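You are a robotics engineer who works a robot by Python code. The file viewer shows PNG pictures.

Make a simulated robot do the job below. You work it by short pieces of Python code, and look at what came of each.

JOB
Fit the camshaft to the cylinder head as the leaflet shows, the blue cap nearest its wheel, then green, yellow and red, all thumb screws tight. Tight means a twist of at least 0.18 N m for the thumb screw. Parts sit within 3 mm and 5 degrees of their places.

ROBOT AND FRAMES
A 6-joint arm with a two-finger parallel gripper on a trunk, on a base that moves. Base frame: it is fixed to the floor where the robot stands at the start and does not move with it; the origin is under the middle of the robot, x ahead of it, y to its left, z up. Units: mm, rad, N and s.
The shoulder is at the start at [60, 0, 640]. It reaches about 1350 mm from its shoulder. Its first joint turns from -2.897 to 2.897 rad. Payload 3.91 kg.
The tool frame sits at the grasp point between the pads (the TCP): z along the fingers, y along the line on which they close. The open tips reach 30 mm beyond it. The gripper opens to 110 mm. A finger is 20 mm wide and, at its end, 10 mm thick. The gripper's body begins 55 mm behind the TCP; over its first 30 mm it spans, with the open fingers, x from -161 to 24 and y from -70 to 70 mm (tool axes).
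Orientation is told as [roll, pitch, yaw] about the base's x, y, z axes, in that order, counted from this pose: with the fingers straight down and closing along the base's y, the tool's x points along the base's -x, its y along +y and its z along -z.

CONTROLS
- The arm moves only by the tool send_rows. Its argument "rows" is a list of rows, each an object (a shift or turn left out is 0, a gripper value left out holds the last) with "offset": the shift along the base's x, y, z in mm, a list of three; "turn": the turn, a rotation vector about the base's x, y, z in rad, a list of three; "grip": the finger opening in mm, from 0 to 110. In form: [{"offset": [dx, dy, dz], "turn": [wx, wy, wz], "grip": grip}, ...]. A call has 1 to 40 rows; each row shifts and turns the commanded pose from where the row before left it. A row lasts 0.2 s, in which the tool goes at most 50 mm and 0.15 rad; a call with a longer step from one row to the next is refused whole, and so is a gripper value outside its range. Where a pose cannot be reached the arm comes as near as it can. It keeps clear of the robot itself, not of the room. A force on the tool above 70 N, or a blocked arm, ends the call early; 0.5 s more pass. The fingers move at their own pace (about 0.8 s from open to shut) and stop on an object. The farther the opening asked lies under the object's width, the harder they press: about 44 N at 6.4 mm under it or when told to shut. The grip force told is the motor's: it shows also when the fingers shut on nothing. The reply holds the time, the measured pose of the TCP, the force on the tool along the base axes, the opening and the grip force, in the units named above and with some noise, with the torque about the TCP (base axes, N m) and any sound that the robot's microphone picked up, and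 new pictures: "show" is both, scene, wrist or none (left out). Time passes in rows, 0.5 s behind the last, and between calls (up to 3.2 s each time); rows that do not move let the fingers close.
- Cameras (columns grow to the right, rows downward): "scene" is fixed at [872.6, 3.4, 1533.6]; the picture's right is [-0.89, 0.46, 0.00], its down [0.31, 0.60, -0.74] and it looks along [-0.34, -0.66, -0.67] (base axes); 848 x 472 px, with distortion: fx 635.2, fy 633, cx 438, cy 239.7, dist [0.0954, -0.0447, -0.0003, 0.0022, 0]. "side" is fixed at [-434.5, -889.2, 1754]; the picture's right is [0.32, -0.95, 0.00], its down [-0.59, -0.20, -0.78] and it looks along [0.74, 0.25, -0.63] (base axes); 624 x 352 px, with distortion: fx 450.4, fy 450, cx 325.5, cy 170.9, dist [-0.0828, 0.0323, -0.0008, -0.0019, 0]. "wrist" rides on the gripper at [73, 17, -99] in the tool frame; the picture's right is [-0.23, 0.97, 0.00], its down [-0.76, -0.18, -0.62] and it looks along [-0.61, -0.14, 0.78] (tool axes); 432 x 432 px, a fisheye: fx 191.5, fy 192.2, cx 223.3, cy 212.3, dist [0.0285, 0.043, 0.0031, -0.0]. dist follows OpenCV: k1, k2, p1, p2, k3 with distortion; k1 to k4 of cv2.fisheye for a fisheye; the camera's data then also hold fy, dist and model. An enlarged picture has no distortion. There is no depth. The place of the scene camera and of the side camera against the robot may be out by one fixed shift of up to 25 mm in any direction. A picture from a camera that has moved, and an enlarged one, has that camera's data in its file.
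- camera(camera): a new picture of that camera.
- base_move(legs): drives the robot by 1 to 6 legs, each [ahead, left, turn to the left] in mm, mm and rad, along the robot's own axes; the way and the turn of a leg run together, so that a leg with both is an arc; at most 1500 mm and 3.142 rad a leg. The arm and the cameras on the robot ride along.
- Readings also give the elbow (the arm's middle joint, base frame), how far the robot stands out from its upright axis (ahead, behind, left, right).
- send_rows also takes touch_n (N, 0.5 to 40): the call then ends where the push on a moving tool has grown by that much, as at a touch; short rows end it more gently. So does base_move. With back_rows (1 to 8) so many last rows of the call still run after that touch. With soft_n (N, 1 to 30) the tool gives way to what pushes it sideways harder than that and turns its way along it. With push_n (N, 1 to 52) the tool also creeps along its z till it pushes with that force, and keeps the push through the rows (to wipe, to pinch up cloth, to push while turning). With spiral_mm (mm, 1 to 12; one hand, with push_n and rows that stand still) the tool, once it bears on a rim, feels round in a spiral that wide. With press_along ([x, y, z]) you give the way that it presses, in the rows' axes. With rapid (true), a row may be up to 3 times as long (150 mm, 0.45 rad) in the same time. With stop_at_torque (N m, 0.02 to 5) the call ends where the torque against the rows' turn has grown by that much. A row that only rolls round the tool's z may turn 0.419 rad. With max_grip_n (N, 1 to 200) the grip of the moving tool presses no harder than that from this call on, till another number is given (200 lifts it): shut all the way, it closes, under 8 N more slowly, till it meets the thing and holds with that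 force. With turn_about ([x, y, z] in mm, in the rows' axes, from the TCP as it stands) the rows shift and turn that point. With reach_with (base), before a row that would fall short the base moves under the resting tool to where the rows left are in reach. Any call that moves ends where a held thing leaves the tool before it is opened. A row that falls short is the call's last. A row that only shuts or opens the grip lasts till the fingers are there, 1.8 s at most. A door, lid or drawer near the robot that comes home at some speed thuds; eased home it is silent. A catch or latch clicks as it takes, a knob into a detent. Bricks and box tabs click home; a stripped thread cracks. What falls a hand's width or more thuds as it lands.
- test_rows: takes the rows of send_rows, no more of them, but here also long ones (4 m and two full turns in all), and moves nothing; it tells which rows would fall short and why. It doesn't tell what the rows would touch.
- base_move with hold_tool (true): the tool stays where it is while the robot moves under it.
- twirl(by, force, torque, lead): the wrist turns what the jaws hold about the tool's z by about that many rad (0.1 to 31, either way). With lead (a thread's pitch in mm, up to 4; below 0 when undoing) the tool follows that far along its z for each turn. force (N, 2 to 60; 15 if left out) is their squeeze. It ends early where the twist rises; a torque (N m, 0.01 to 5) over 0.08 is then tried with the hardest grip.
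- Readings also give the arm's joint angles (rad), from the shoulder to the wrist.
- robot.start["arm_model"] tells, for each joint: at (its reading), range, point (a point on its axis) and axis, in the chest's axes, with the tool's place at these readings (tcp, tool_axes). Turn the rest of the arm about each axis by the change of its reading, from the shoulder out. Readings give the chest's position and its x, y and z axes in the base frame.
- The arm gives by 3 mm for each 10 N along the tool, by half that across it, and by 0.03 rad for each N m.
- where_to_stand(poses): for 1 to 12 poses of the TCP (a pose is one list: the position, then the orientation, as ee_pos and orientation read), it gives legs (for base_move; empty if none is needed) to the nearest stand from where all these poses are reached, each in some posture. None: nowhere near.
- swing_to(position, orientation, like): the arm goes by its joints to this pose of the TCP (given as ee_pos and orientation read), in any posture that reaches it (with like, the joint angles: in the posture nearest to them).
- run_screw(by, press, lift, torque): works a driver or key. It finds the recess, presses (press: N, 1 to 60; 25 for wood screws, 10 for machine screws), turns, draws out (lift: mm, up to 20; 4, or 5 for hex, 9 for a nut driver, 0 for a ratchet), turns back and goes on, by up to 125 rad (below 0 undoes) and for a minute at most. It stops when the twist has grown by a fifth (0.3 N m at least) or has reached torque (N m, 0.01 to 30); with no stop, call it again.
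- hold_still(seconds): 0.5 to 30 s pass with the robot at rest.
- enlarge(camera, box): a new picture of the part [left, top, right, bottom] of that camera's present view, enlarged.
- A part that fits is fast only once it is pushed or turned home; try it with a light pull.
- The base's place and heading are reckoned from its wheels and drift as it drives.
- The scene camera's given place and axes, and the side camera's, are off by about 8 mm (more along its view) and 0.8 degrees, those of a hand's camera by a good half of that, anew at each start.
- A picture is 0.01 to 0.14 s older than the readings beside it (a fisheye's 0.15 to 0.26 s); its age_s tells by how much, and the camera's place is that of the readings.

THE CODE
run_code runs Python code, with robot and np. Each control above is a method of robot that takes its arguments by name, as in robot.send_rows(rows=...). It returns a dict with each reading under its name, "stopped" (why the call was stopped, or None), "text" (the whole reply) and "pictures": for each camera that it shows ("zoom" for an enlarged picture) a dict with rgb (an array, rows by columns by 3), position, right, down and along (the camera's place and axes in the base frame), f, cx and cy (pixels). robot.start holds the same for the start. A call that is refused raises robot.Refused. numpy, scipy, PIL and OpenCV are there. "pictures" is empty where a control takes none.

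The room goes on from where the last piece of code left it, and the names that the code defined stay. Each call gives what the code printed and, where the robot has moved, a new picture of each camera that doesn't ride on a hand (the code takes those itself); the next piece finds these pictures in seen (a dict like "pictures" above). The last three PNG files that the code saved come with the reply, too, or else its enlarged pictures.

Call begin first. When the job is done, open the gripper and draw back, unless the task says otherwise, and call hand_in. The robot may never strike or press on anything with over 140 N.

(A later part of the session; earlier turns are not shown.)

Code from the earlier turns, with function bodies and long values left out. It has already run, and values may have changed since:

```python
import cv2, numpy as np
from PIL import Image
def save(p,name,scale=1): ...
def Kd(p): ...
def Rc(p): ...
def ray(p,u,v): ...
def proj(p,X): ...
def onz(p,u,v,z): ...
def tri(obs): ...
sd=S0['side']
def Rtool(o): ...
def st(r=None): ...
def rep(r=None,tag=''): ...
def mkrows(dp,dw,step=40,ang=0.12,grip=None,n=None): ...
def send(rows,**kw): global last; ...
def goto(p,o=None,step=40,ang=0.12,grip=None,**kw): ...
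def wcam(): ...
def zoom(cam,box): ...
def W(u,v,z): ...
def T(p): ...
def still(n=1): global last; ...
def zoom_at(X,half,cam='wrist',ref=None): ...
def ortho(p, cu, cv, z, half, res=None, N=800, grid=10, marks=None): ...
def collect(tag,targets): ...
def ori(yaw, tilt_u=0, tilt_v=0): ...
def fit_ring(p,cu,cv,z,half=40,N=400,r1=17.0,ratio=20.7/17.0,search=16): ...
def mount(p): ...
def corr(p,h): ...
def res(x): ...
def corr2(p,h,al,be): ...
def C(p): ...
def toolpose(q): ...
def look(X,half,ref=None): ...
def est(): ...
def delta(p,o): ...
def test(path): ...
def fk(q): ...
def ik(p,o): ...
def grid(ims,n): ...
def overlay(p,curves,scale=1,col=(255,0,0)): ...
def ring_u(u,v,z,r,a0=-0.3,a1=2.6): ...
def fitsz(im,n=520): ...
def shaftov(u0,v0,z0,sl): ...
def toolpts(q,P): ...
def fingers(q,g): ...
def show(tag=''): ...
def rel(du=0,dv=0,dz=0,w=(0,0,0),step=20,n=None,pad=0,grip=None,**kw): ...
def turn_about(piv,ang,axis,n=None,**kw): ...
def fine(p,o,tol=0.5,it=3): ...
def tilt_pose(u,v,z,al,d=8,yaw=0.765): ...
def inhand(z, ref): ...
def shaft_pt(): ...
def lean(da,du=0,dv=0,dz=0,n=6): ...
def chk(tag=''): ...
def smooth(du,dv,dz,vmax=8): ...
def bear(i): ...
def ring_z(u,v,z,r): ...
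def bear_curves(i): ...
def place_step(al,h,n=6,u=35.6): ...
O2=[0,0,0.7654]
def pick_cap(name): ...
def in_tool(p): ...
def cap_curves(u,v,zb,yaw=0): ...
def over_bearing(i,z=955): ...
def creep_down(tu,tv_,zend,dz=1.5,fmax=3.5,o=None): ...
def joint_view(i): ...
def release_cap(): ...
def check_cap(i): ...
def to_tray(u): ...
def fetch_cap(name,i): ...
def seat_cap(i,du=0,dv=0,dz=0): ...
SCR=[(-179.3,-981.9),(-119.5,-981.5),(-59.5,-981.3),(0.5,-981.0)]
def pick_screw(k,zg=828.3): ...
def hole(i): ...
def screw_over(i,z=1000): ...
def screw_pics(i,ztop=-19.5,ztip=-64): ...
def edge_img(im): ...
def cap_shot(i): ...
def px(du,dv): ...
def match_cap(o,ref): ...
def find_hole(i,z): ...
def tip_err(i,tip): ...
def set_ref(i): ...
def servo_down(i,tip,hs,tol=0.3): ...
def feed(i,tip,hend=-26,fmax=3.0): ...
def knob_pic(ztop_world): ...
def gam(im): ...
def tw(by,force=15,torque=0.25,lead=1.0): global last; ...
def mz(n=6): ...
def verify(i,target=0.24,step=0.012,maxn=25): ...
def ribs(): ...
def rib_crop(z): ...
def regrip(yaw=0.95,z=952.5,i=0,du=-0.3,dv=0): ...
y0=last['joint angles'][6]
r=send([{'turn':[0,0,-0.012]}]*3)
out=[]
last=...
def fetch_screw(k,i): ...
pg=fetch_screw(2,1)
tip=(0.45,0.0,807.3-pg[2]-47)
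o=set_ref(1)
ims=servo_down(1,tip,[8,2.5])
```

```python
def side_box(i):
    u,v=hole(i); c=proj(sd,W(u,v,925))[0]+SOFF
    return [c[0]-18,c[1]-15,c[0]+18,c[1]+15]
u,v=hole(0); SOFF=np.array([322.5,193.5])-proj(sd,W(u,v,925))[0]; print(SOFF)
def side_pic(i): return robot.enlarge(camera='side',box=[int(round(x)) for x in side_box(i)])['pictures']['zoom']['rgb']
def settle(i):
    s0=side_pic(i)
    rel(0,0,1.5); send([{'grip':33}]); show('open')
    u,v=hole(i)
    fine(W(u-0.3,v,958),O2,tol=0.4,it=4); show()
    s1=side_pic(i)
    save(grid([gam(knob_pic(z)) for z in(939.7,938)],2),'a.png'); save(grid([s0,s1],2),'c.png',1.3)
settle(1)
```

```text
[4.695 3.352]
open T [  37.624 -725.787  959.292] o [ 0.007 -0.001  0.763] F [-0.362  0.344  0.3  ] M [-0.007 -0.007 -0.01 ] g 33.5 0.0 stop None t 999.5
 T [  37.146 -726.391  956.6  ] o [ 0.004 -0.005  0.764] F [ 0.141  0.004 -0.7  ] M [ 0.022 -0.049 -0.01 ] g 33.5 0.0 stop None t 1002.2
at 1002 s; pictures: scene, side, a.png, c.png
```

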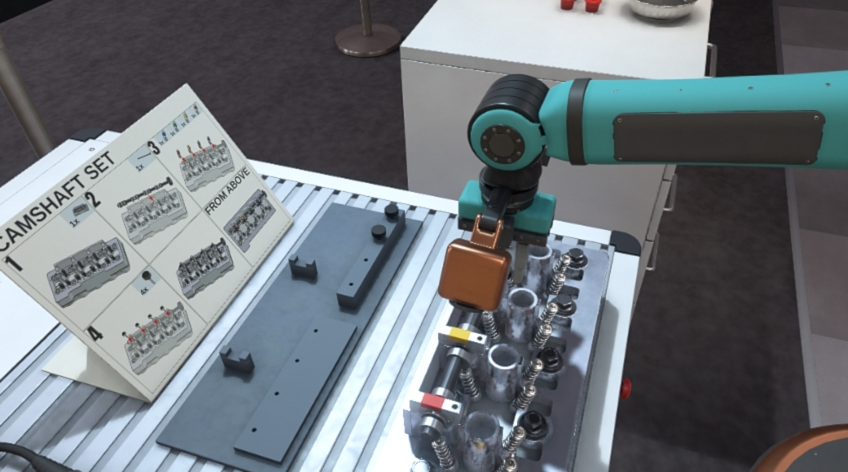

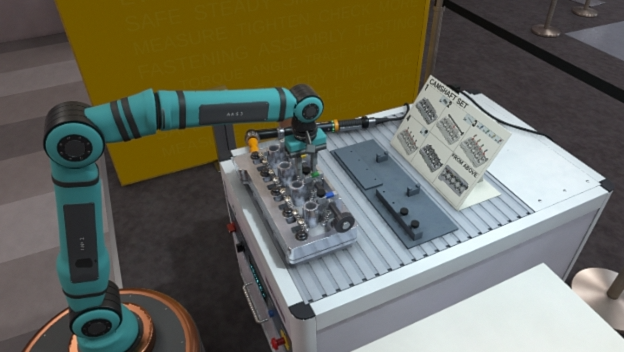

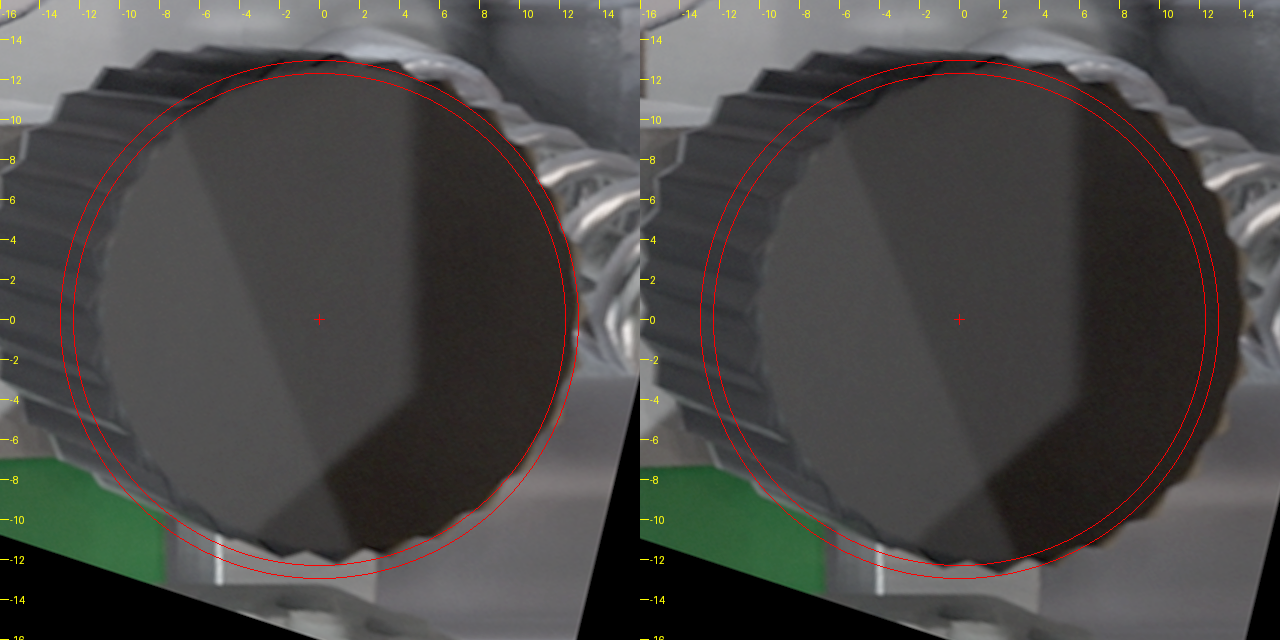

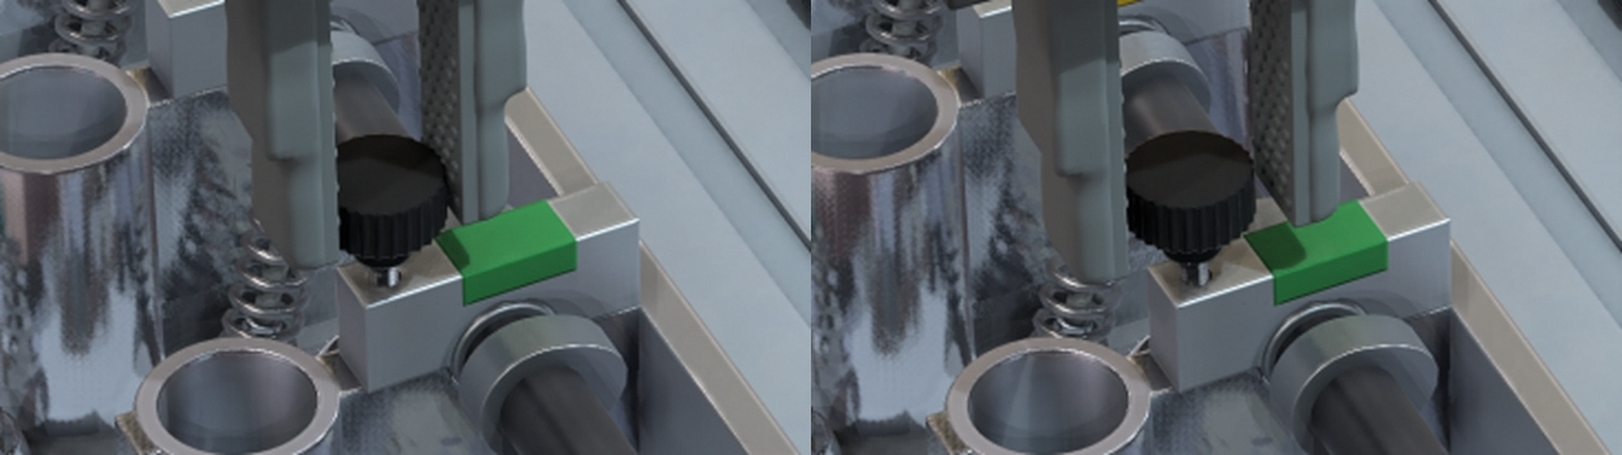

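```python
rel(0.7,0.4,1.5,n=2); show()
send([{'grip':0}],max_grip_n=25); still(); show('closed')
for k in range(3):
    r=send([{'turn':[0,0,-0.1]}]*8,push_n=4); show('turn')
save(side_pic(1),'c.png',1.3)
```

```text
T [  38.184 -724.57   959.959] o [ 0.004 -0.003  0.764] F [0.134 0.286 0.7  ] M [-0.021 -0.008 -0.03 ] g 33.5 0.1 stop None t 1003.0
closed T [  39.197 -724.927  959.99 ] o [ 0.005 -0.003  0.764] F [-0.069 -0.072  0.   ] M [ 0.008 -0.035  0.03 ] g 24.9 21.9 stop None t 1004.6
turn T [  38.171 -725.463  956.739] o [-0.001 -0.002 -0.037] F [-0.587  0.834  4.8  ] M [0.042 0.029 0.02 ] g 24.8 26.3 stop None t 1007.0
turn T [  40.124 -725.267  957.25 ] o [ 0.001 -0.002 -0.836] F [2.962 3.117 3.7  ] M [-0.007  0.007  0.05 ] g 24.8 25.5 stop None t 1009.2
turn T [  40.037 -725.967  956.944] o [ 0.006 -0.    -1.632] F [ 6.354 -2.314  4.6  ] M [ 0.041 -0.232  0.02 ] g 24.8 25.9 stop None t 1011.3
at 1011 s; pictures: scene, side, c.png
```

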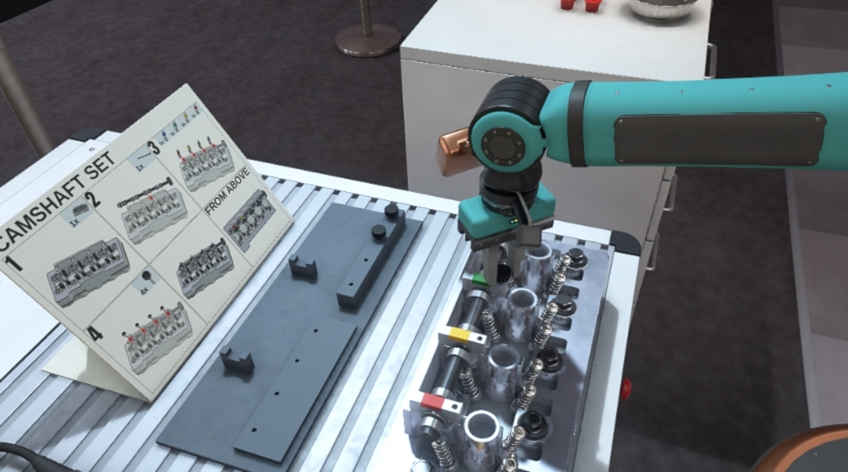

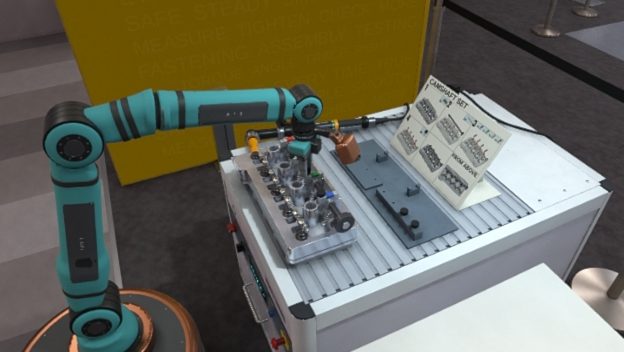

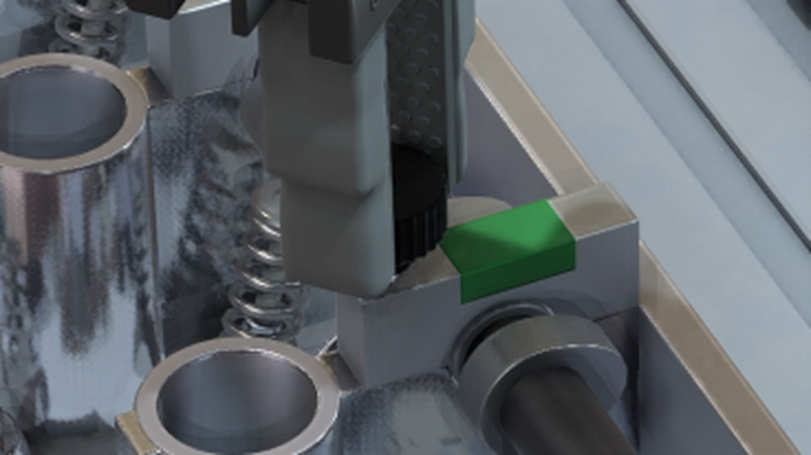

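```python
send([{'grip':33}],max_grip_n=200)
u,v=hole(1)
goto(W(u-0.2,v,956.5),O2,ang=0.14); fine(W(u-0.2,v,956.5),O2,tol=0.4,it=5); show()
im=gam(knob_pic(937.3)); s0=side_pic(1)
tw(31,torque=0.27)
save(im,'a.png'); save(grid([s0,side_pic(1)],2),'c.png',1.3)
```

```text
T [  39.003 -726.365  955.82 ] o [-0.    -0.002  0.761] F [0.848 0.022 0.7  ] M [-0.021  0.007 -0.01 ] g 32.6 0.1 stop None t 1019.8
['fingers rolled: 19.897', 'strokes: 7']
twirl T [  39.292 -727.302  952.432] o [-0.002  0.003  2.845] F [-0.083  0.493 -0.8  ] M [-0.     0.014  0.01 ] g 39.0 0.0 stop None t 1079.8
at 1080 s; pictures: scene, side, a.png, c.png
```

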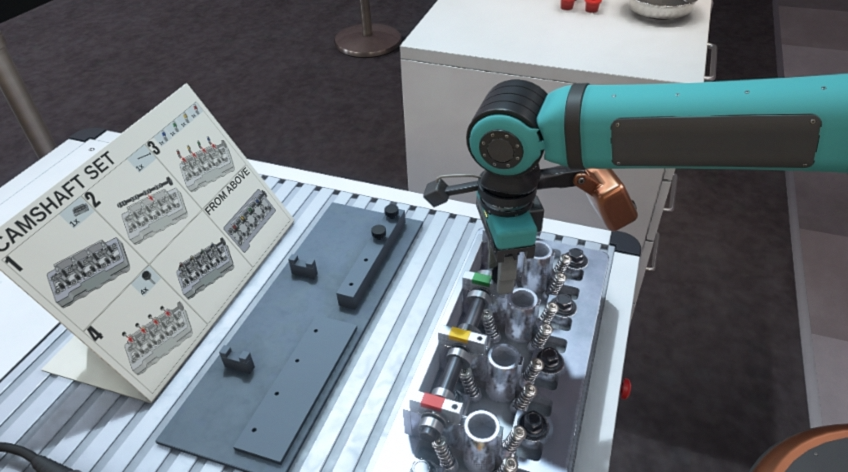

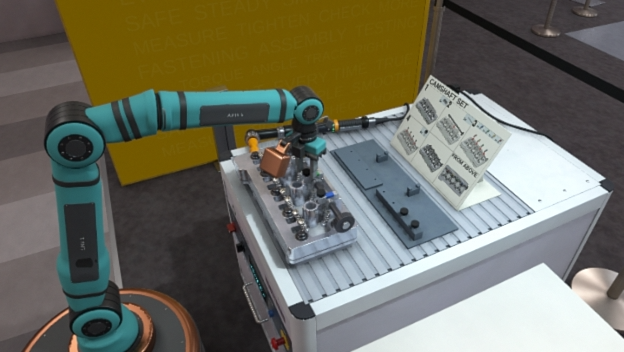

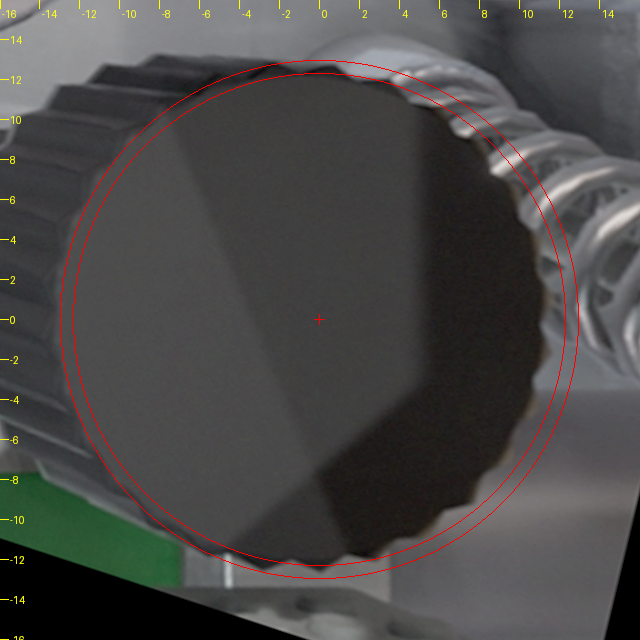

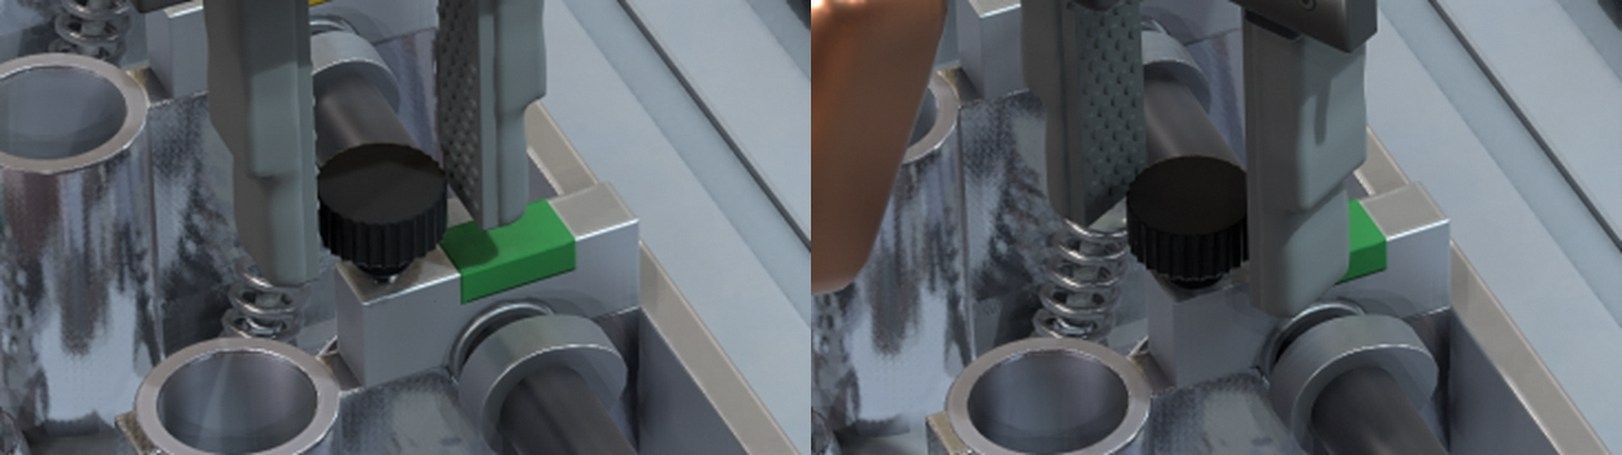

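```python
def unwind(yaw=0.7654):
    j=last['joint angles']; want=-yaw-j[0]; d=want-j[6]     # joint 6 change; yaw changes by -d
    n=int(np.ceil(abs(d)/0.3))
    if abs(d)>0.02: send([{'turn':[0,0,float(-d/n)]}]*n if abs(d/n)<=0.15 else [{'turn':[0,0,float(-d/(2*n+1))]}]*(2*n+1))
print(last['joint angles'])
tw(15,torque=0.27); print(last['joint angles'])
save(side_pic(1),'c.png',1.3)
```

```text
[0.819, 0.15, 0.0, 1.614, 0.003, 1.37, 2.62]
['fingers rolled: 3.683', 'strokes: 5', 'stopped: the twist at the wrist rose to the torque asked for']
twirl T [  39.824 -726.248  950.902] o [ 0.002  0.007 -1.006] F [-0.914 -0.235 -0.4  ] M [ 0.014  0.    -0.01 ] g 39.2 0.1 stop the twist at the wrist rose to the torque asked for t 1121.5
[0.817, 0.15, 0.0, 1.616, 0.002, 1.375, 0.188]
at 1122 s; pictures: scene, side, c.png
```

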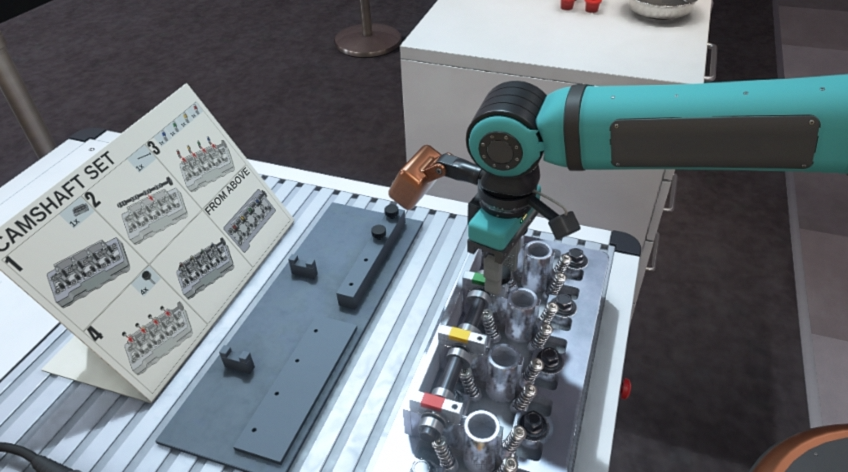

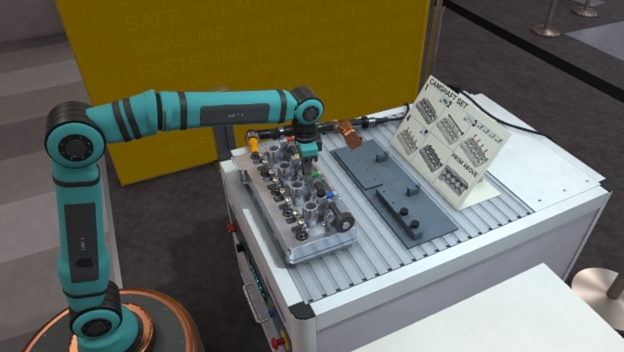

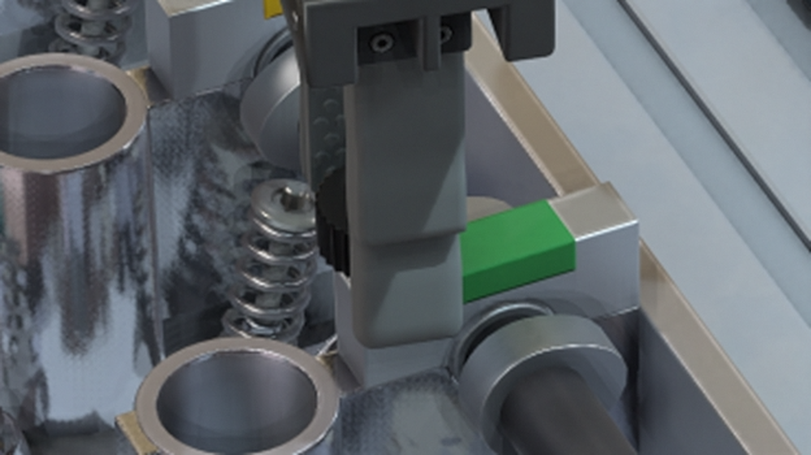

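```python
def ribs_i(i):
    u,v=hole(i); c=proj(sd,W(u,v,925))[0]+SOFF
    z=robot.enlarge(camera='side',box=[int(round(x)) for x in(c[0]-6.5,c[1]-9.5,c[0]+7.5,c[1]+6.5)])['pictures']['zoom']['rgb']
    return cv2.resize(gam(gam(z[150:300,220:410])),None,fx=4,fy=2)
def snug(i,n=2):
    unwind(0.95); regrip(i=i,du=-0.2); ims=[ribs_i(i)]
    for k in range(n):
        ms=[]
        for j in range(3):
            r=send([{'turn':[0,0,-0.01]}]*5); ms.append(last['moment'][2])
            extra=[k_ for k_ in r if k_ not in robot.start and k_ not in('mean force','joints allow a turn about the tool\'s z of')]
            if extra: print({k_:r[k_] for k_ in extra})
            if ms[-1]>0.31: break
        print('twist',ms,T(last['wrist_force']))
        if min(ms)>0.24 or ms[-1]>0.31:
            ims.append(ribs_i(i)); break
        regrip(i=i,du=-0.2); ims.append(ribs_i(i))
    send([{'grip':38}]); save(np.vstack(ims),'a.png')
snug(1)
```

```text
regrip T [  38.818 -726.355  952.363] o [-0.    -0.001  0.952] F [ 1.486 -0.033  0.4  ] M [-0.07  -0.016  0.   ] g 24.3 43.6 stop None t 1129.2
twist [0.21, 0.22, 0.21] [ 2.606 -2.339  0.   ]
regrip T [  38.901 -726.969  952.66 ] o [0.006 0.002 0.951] F [0.424 0.011 0.1  ] M [-0.042 -0.029  0.04 ] g 24.3 44.7 stop None t 1138.4
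twist [0.18, 0.19, 0.19] [-3.426 -1.572  1.2  ]
regrip T [  37.77  -726.329  952.378] o [ 0.001 -0.001  0.954] F [1.074 2.291 0.1  ] M [-0.042 -0.029  0.03 ] g 24.1 44.3 stop None t 1148.3
at 1150 s; pictures: scene, side, a.png
```

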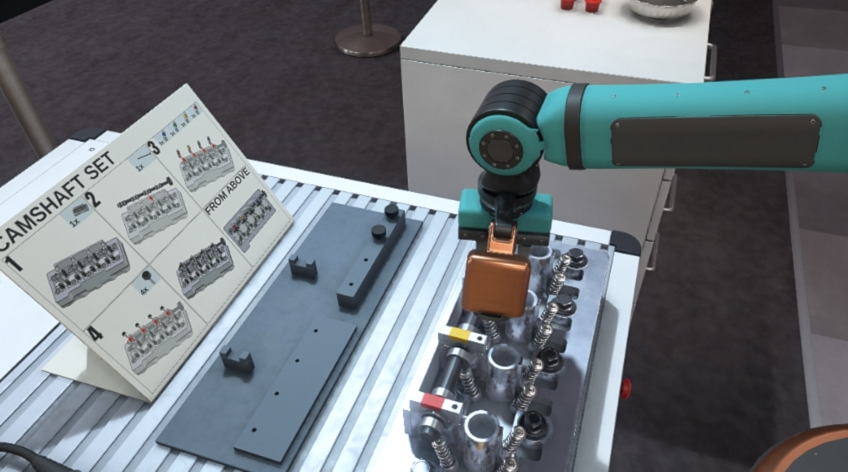

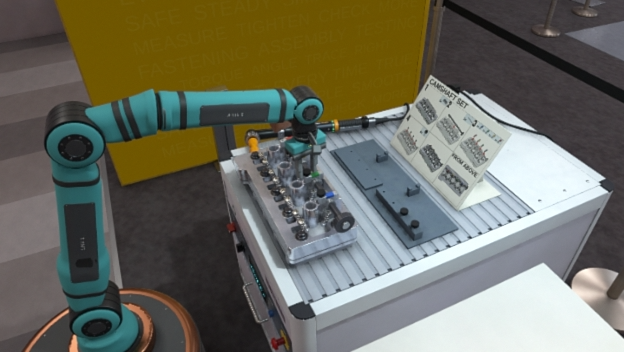

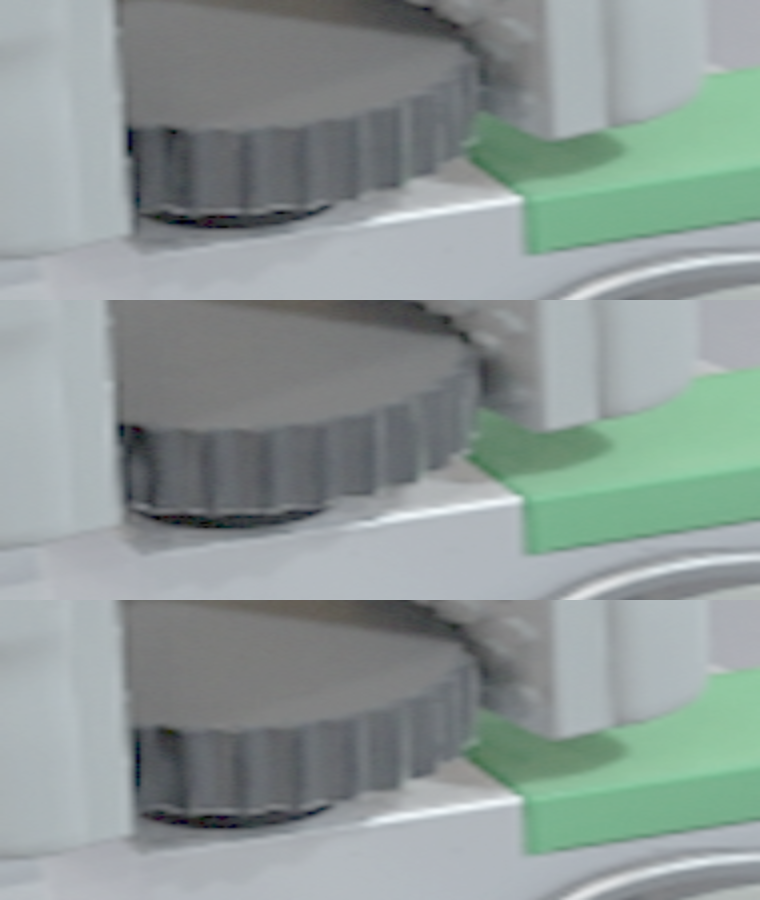

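```python
def snug2(i,th=0.30,n=4,need=2):
    ok=0; ims=[]
    for k in range(n):
        regrip(i=i,du=-0.2); ims.append(ribs_i(i)); y0=last['joint angles'][6]
        r=send([{'turn':[0,0,-0.01]}]*25,stop_at_torque=th)
        extra=[k_ for k_ in r if k_ not in robot.start and k_ not in('mean force','joints allow a turn about the tool\'s z of')]
        print('  turned',round(last['joint angles'][6]-y0,3),last['moment'],r['stopped'],{k_:r[k_] for k_ in extra})
        ok=ok+1 if r['stopped'] else 0
        if ok>=need: break
    send([{'grip':38}]); ims.append(ribs_i(i)); save(np.vstack([x[80:260] for x in ims]),'a.png')
snug2(1)
```

```text
regrip T [  37.857 -725.887  952.525] o [ 0.004 -0.004  0.955] F [-1.056 -2.998  0.5  ] M [-0.021  0.007 -0.01 ] g 24.0 43.8 stop None t 1155.2
  turned 0.243 [0.0, 0.02, 0.15] None {}
regrip T [  38.435 -726.552  951.979] o [-0.002 -0.006  0.943] F [-0.972 -3.491  0.1  ] M [0.014 0.014 0.   ] g 24.2 43.7 stop None t 1168.8
  turned 0.137 [-0.07, 0.01, -0.07] stopped in row 16: the torque grew by the amount asked; the commanded pose is now the measured one {'stopped in row 16': 'the torque grew by the amount asked; the commanded pose is now the measured one'}
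regrip T [  39.029 -725.415  953.635] o [ 0.001 -0.005  0.955] F [ 1.127 -2.589  2.8  ] M [ 0.015 -0.028  0.01 ] g 24.3 44.1 stop None t 1180.0
  turned 0.206 [-0.08, -0.07, -0.03] stopped in row 22: the torque grew by the amount asked; the commanded pose is now the measured one {'stopped in row 22': 'the torque grew by the amount asked; the commanded pose is now the measured one'}
at 1188 s; pictures: scene, side, a.png
```

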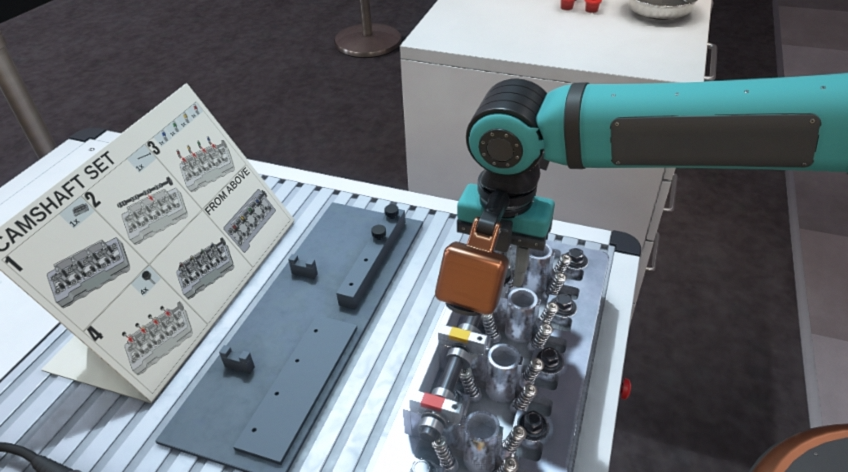

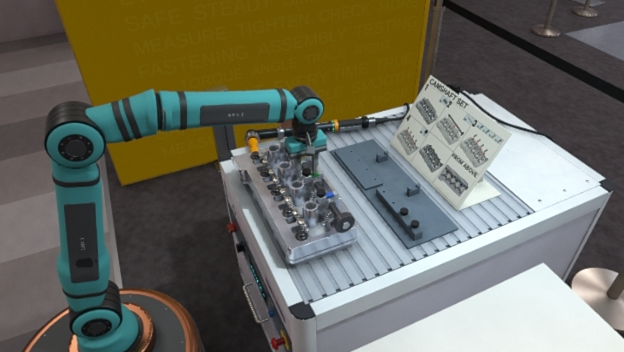

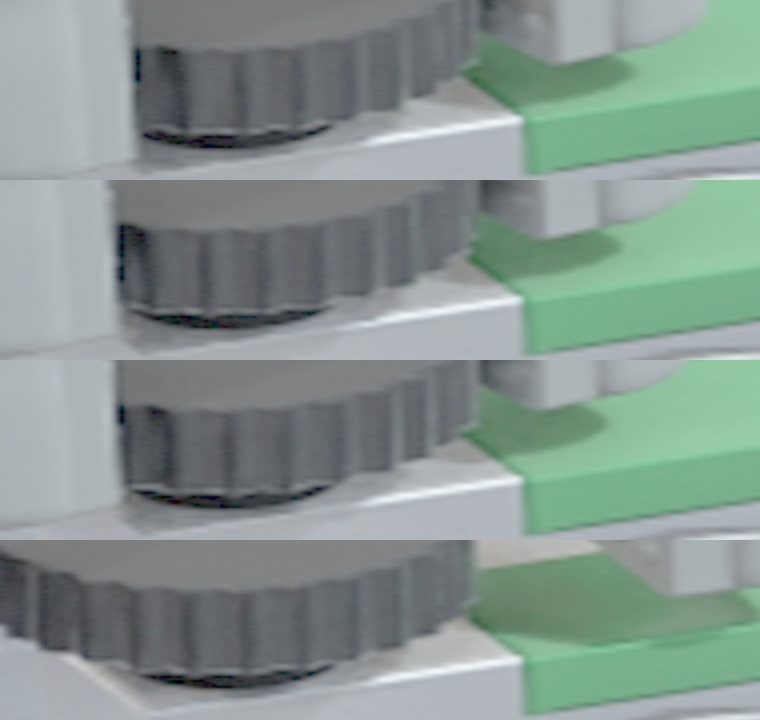

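```python
rel(0,0,35,step=8)
goto(W(hole(1)[0],hole(1)[1],1000),O2)
pg=fetch_screw(1,2)
```

```text
at screw T [-119.332 -980.548  829.012] o [-0.002 -0.     0.762] F [-0.91  -0.377 -0.4  ] M [0.014 0.    0.02 ] g 37.8 0.0 stop None t 1200.9
closed T [-119.955 -981.963  827.745] o [-0.    -0.     0.759] F [-0.044 -1.062  0.8  ] M [-0.014  0.014  0.01 ] g 24.6 44.0 stop None t 1201.9
lift T [-120.167 -981.621  838.469] o [-0.001  0.     0.76 ] F [0.341 0.504 0.   ] M [-0.02 -0.05  0.04] g 24.6 44.2 stop None t 1203.4
lift T [-119.815 -981.834  878.939] o [0.001 0.    0.76 ] F [-0.004  0.141 -0.2  ] M [ 0.05 -0.02  0.  ] g 24.6 43.9 stop None t 1206.8
over T [ 140.87  -726.465  999.267] o [-0.004 -0.002  0.769] F [-0.863  0.544 -1.   ] M [ 0.028  0.001 -0.01 ] g 24.6 43.7 stop None t 1214.8
at 1215 s; pictures: scene, side, a.png
```

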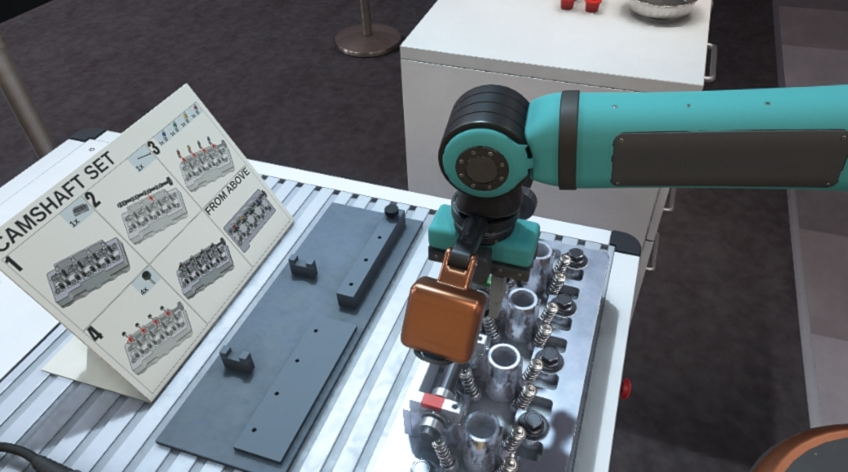

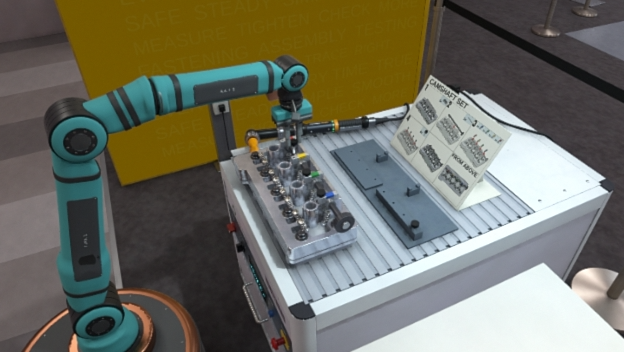

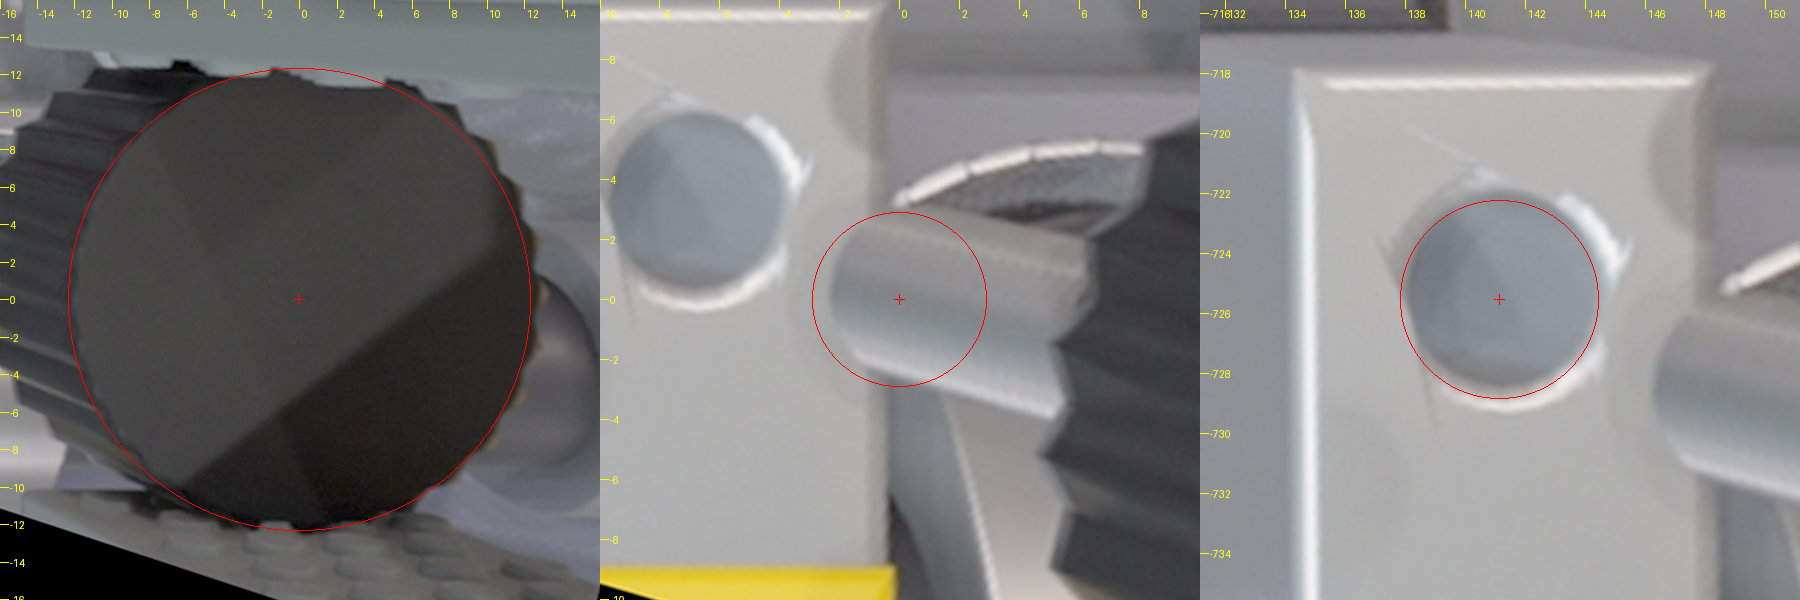

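```python
tip=(0.5,0.0,807.3-pg[2]-47)
o=set_ref(2); ims=servo_down(2,tip,[8,2.5],tol=0.35); e=feed(2,tip); show()
if e[2]<-20: settle(2)
```

```text
hole [ 141.234 -725.199] 3.2815050345072154
h 17.4 err -0.26 1.55 score 0.99 F [-0.863  0.544 -1.   ]
h 7.7 err -0.81 0.50 score 0.95 F [-0.134 -0.286  0.3  ]
h 7.5 err 0.36 0.18 score 0.93 F [-0.29   0.276  0.2  ]
h 7.0 err 0.72 -0.22 score 0.93 F [-0.268 -0.573 -0.3  ]
h 7.6 err 0.47 -0.21 score 0.90 F [-0.268 -0.573 -0.7  ]
h 7.5 err 0.31 -0.17 score 0.91 F [-0.779  0.051 -0.4  ]
h 7.5 err -0.31 -0.02 score 0.92 F [-0.217  0.207 -0.5  ]
h 7.5 err -0.31 -0.02 score 0.92 F [-0.217  0.207 -0.5  ]
h 3.3 err -0.63 -0.60 score 0.88 F [ 0.232 -0.772  0.3  ]
h 3.2 err -0.59 -0.46 score 0.85 F [0.279 0.149 0.   ]
h 3.1 err -0.27 0.05 score 0.87 F [ 0.072 -0.069 -1.   ]
h 3.1 err -0.27 0.05 score 0.87 F [ 0.072 -0.069 -1.   ]
h 1.6 err -0.09 0.17 score 0.93 F [ 0.145 -0.138 -0.2  ]
h 0.5 err 0.20 0.19 score 0.92 F [-0.308  0.982  0.5  ]
h -2.0 err 0.14 -0.12 score 0.90 F [-0.921  0.047 -0.6  ]
h -2.8 err 0.63 0.49 score 0.93 F [ 0.352  0.08  -0.6  ]
h -5.1 err -0.48 0.76 score 0.93 F [ 0.145 -0.138 -0.8  ]
h -5.9 err -0.61 0.11 score 0.92 F [-0.09   0.776  0.5  ]
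h -8.7 err 0.43 0.12 score 0.83 F [-0.04   1.555  0.2  ]
h -11.0 err -0.10 0.21 score 0.84 F [-0.268 -0.573  0.6  ]
h -14.3 err -0.95 0.38 score 0.88 F [-0.794  0.616 -0.1  ]
h -15.7 err -0.24 0.24 score 0.84 F [ 0.282 -2.751  0.1  ]
h -18.0 err -0.03 0.23 score 0.76 F [0.327 1.069 0.   ]
h -21.1 err -0.62 0.55 score 0.74 F [-0.544 -0.863  0.7  ]
h -21.1 err -0.10 0.13 score 0.68 F [ 0.815 -1.465  1.   ]
h -21.3 err 0.21 0.09 score 0.61 F [ 1.852 -3.277  3.7  ]
 T [ 139.057 -724.176  960.518] o [-0.008 -0.006  0.77 ] F [ 1.852 -3.277  3.7  ] M [-0.096 -0.101  0.01 ] g 24.6 43.8 stop None t 1229.5
open T [ 139.194 -723.742  960.554] o [-0.005 -0.005  0.77 ] F [0.268 0.573 0.2  ] M [-0.021 -0.008  0.02 ] g 33.2 0.1 stop None t 1231.0
 T [ 140.862 -725.703  958.081] o [-0.001 -0.002  0.764] F [-0.301  0.7   -0.1  ] M [ 0.    0.   -0.01] g 33.2 0.2 stop None t 1233.4
at 1233 s; pictures: scene, side, a.png, c.png
```

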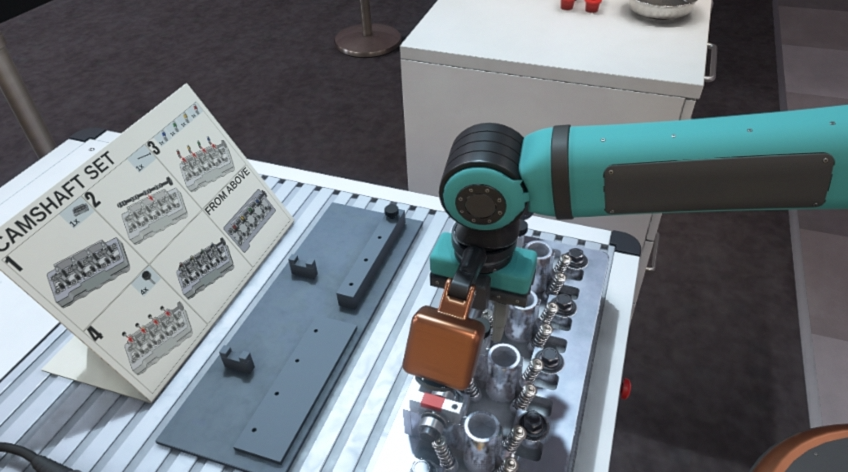

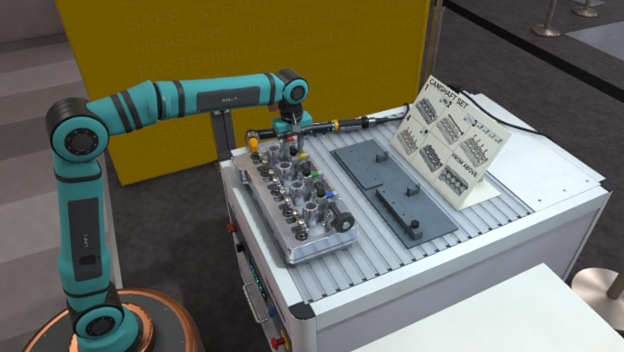

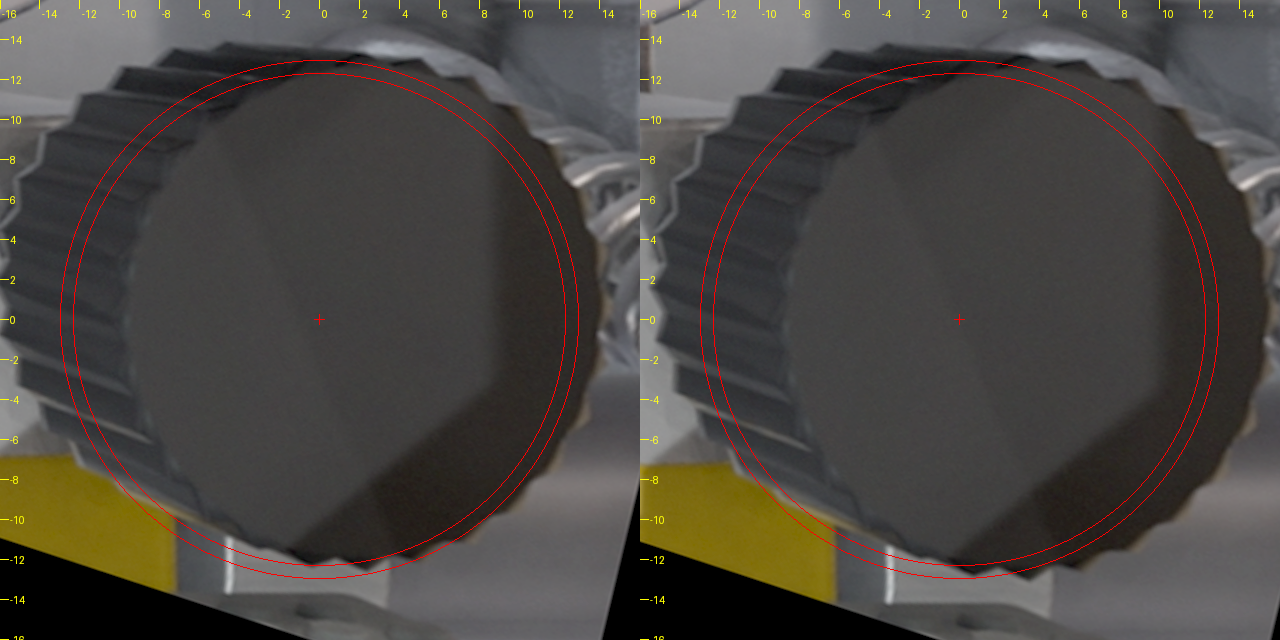

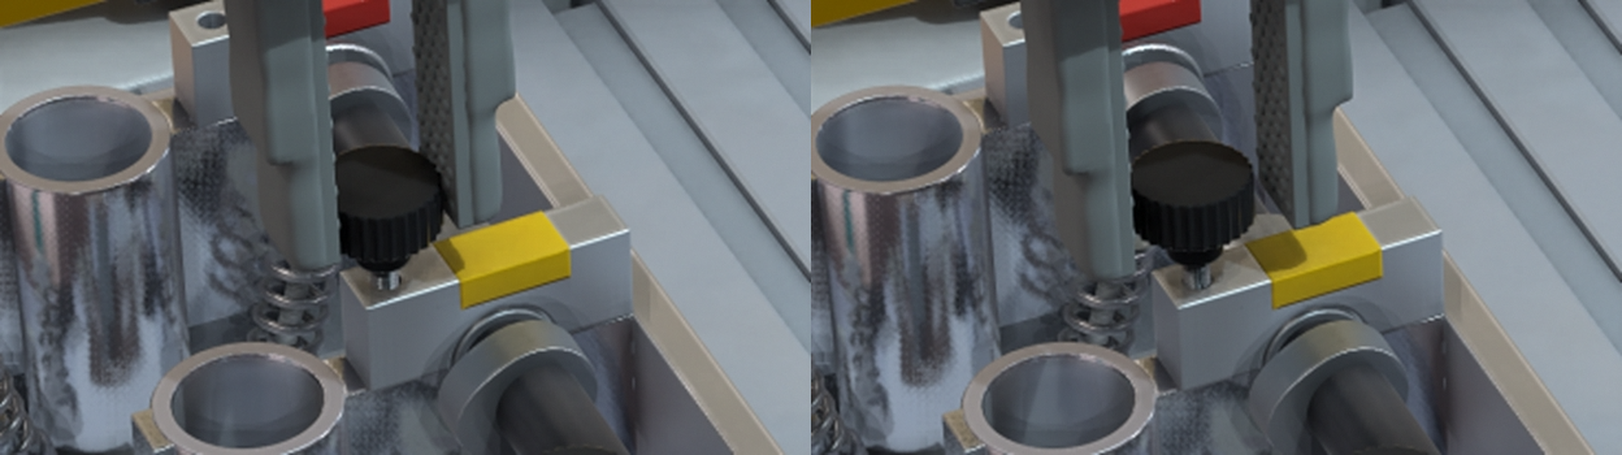

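```python
rel(1.8,0.3,1.5,n=2); show()
send([{'grip':0}],max_grip_n=25); still(); show('closed')
rel(-1.8,-0.2,0,n=3); show('upright')
for k in range(2):
    r=send([{'turn':[0,0,-0.1]}]*7,push_n=4); show('turn')
save(side_pic(2),'c.png',1.3)
```

```text
T [ 141.875 -725.482  958.628] o [-0.    -0.001  0.764] F [-0.348 -0.221  0.6  ] M [-0.028 -0.015 -0.01 ] g 33.2 0.0 stop None t 1234.2
closed T [ 141.878 -725.318  958.807] o [ 0.001 -0.     0.764] F [-0.399 -1.     0.5  ] M [-0.057  0.013 -0.03 ] g 25.1 21.7 stop None t 1235.6
upright T [ 140.482 -725.43   959.06 ] o [ 0.003 -0.001  0.764] F [ 0.145 -0.138  0.2  ] M [-0.035 -0.008  0.01 ] g 25.1 21.6 stop None t 1236.5
turn T [ 140.088 -725.947  958.677] o [-0.004 -0.002  0.063] F [-0.584 -2.066  3.3  ] M [-0.149  0.003  0.01 ] g 24.4 25.9 stop None t 1238.5
turn T [ 140.368 -726.657  959.443] o [-0.007 -0.002 -0.634] F [-0.606 -1.218  4.6  ] M [-0.108  0.061  0.02 ] g 24.3 26.2 stop None t 1240.5
at 1240 s; pictures: scene, side, c.png
```

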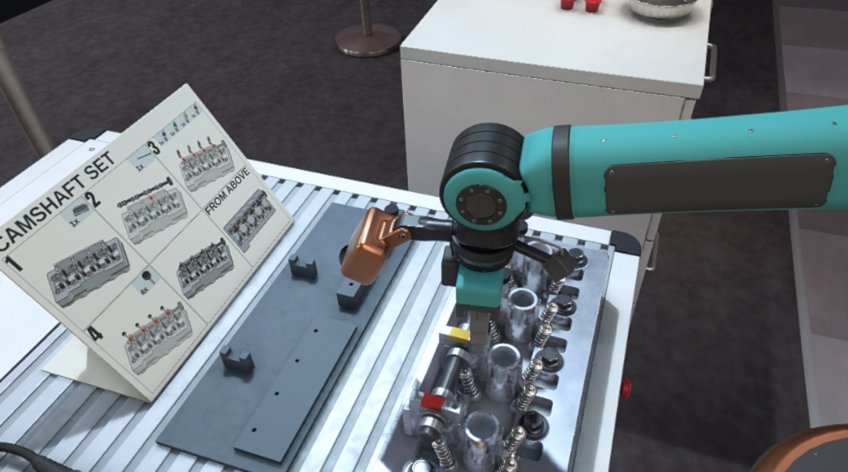

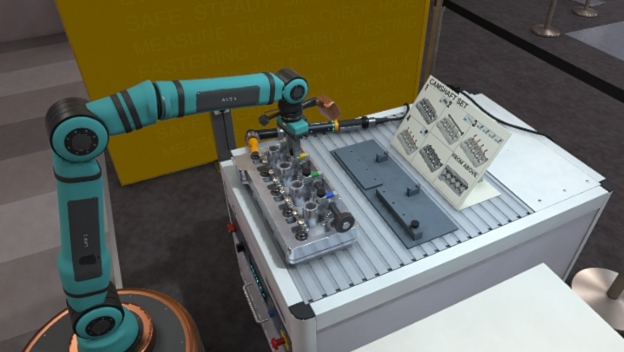

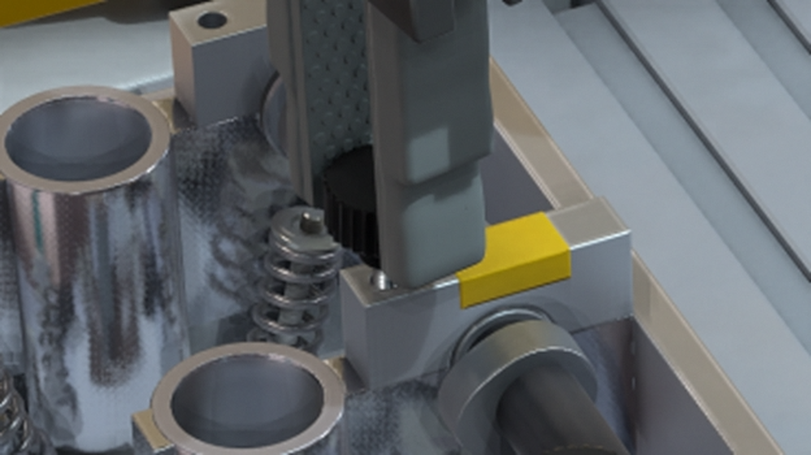

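```python
rel(0,0,2.5,n=2); show()
send([{'turn':[0,0,0.14]}]*10); show()
ub,vb=bear(2)
fine(W(ub,vb+22,960),O2,tol=0.35,it=5); show()
for k in range(4):
    rel(0,0,-1.2,n=2); p,_=show('dn')
    if last['wrist_force'][2]>3: break
save(side_pic(2),'c.png',1.3); save(gam(knob_pic(p[2]-19.3)),'a.png')
```

```text
T [ 140.836 -726.748  959.09 ] o [-0.005 -0.    -0.635] F [-0.436 -2.345 -0.5  ] M [-0.121  0.018  0.   ] g 24.3 26.3 stop None t 1241.2
 T [ 139.842 -725.397  959.497] o [-0.005  0.003  0.764] F [0.489 0.225 0.1  ] M [-0.029  0.013  0.01 ] g 24.3 25.8 stop None t 1243.7
 T [ 141.592 -725.372  960.926] o [-0.003 -0.005  0.764] F [-0.576  0.41   0.1  ] M [-0.013 -0.029  0.02 ] g 24.3 25.7 stop None t 1246.2
dn T [ 140.418 -726.226  960.62 ] o [-0.002 -0.005  0.765] F [ 0.424  0.011 -1.4  ] M [0.013 0.029 0.   ] g 24.3 26.1 stop None t 1246.9
dn T [ 141.926 -725.172  958.308] o [-0.002 -0.003  0.763] F [-1.059 -0.098  0.1  ] M [ 0.    0.   -0.01] g 24.3 26.1 stop None t 1247.7
dn T [ 140.542 -725.888  959.515] o [-0.002 -0.005  0.764] F [0.41  0.576 3.1  ] M [ 0.065 -0.034  0.04 ] g 24.3 26.1 stop None t 1248.2
at 1248 s; pictures: scene, side, c.png, a.png
```

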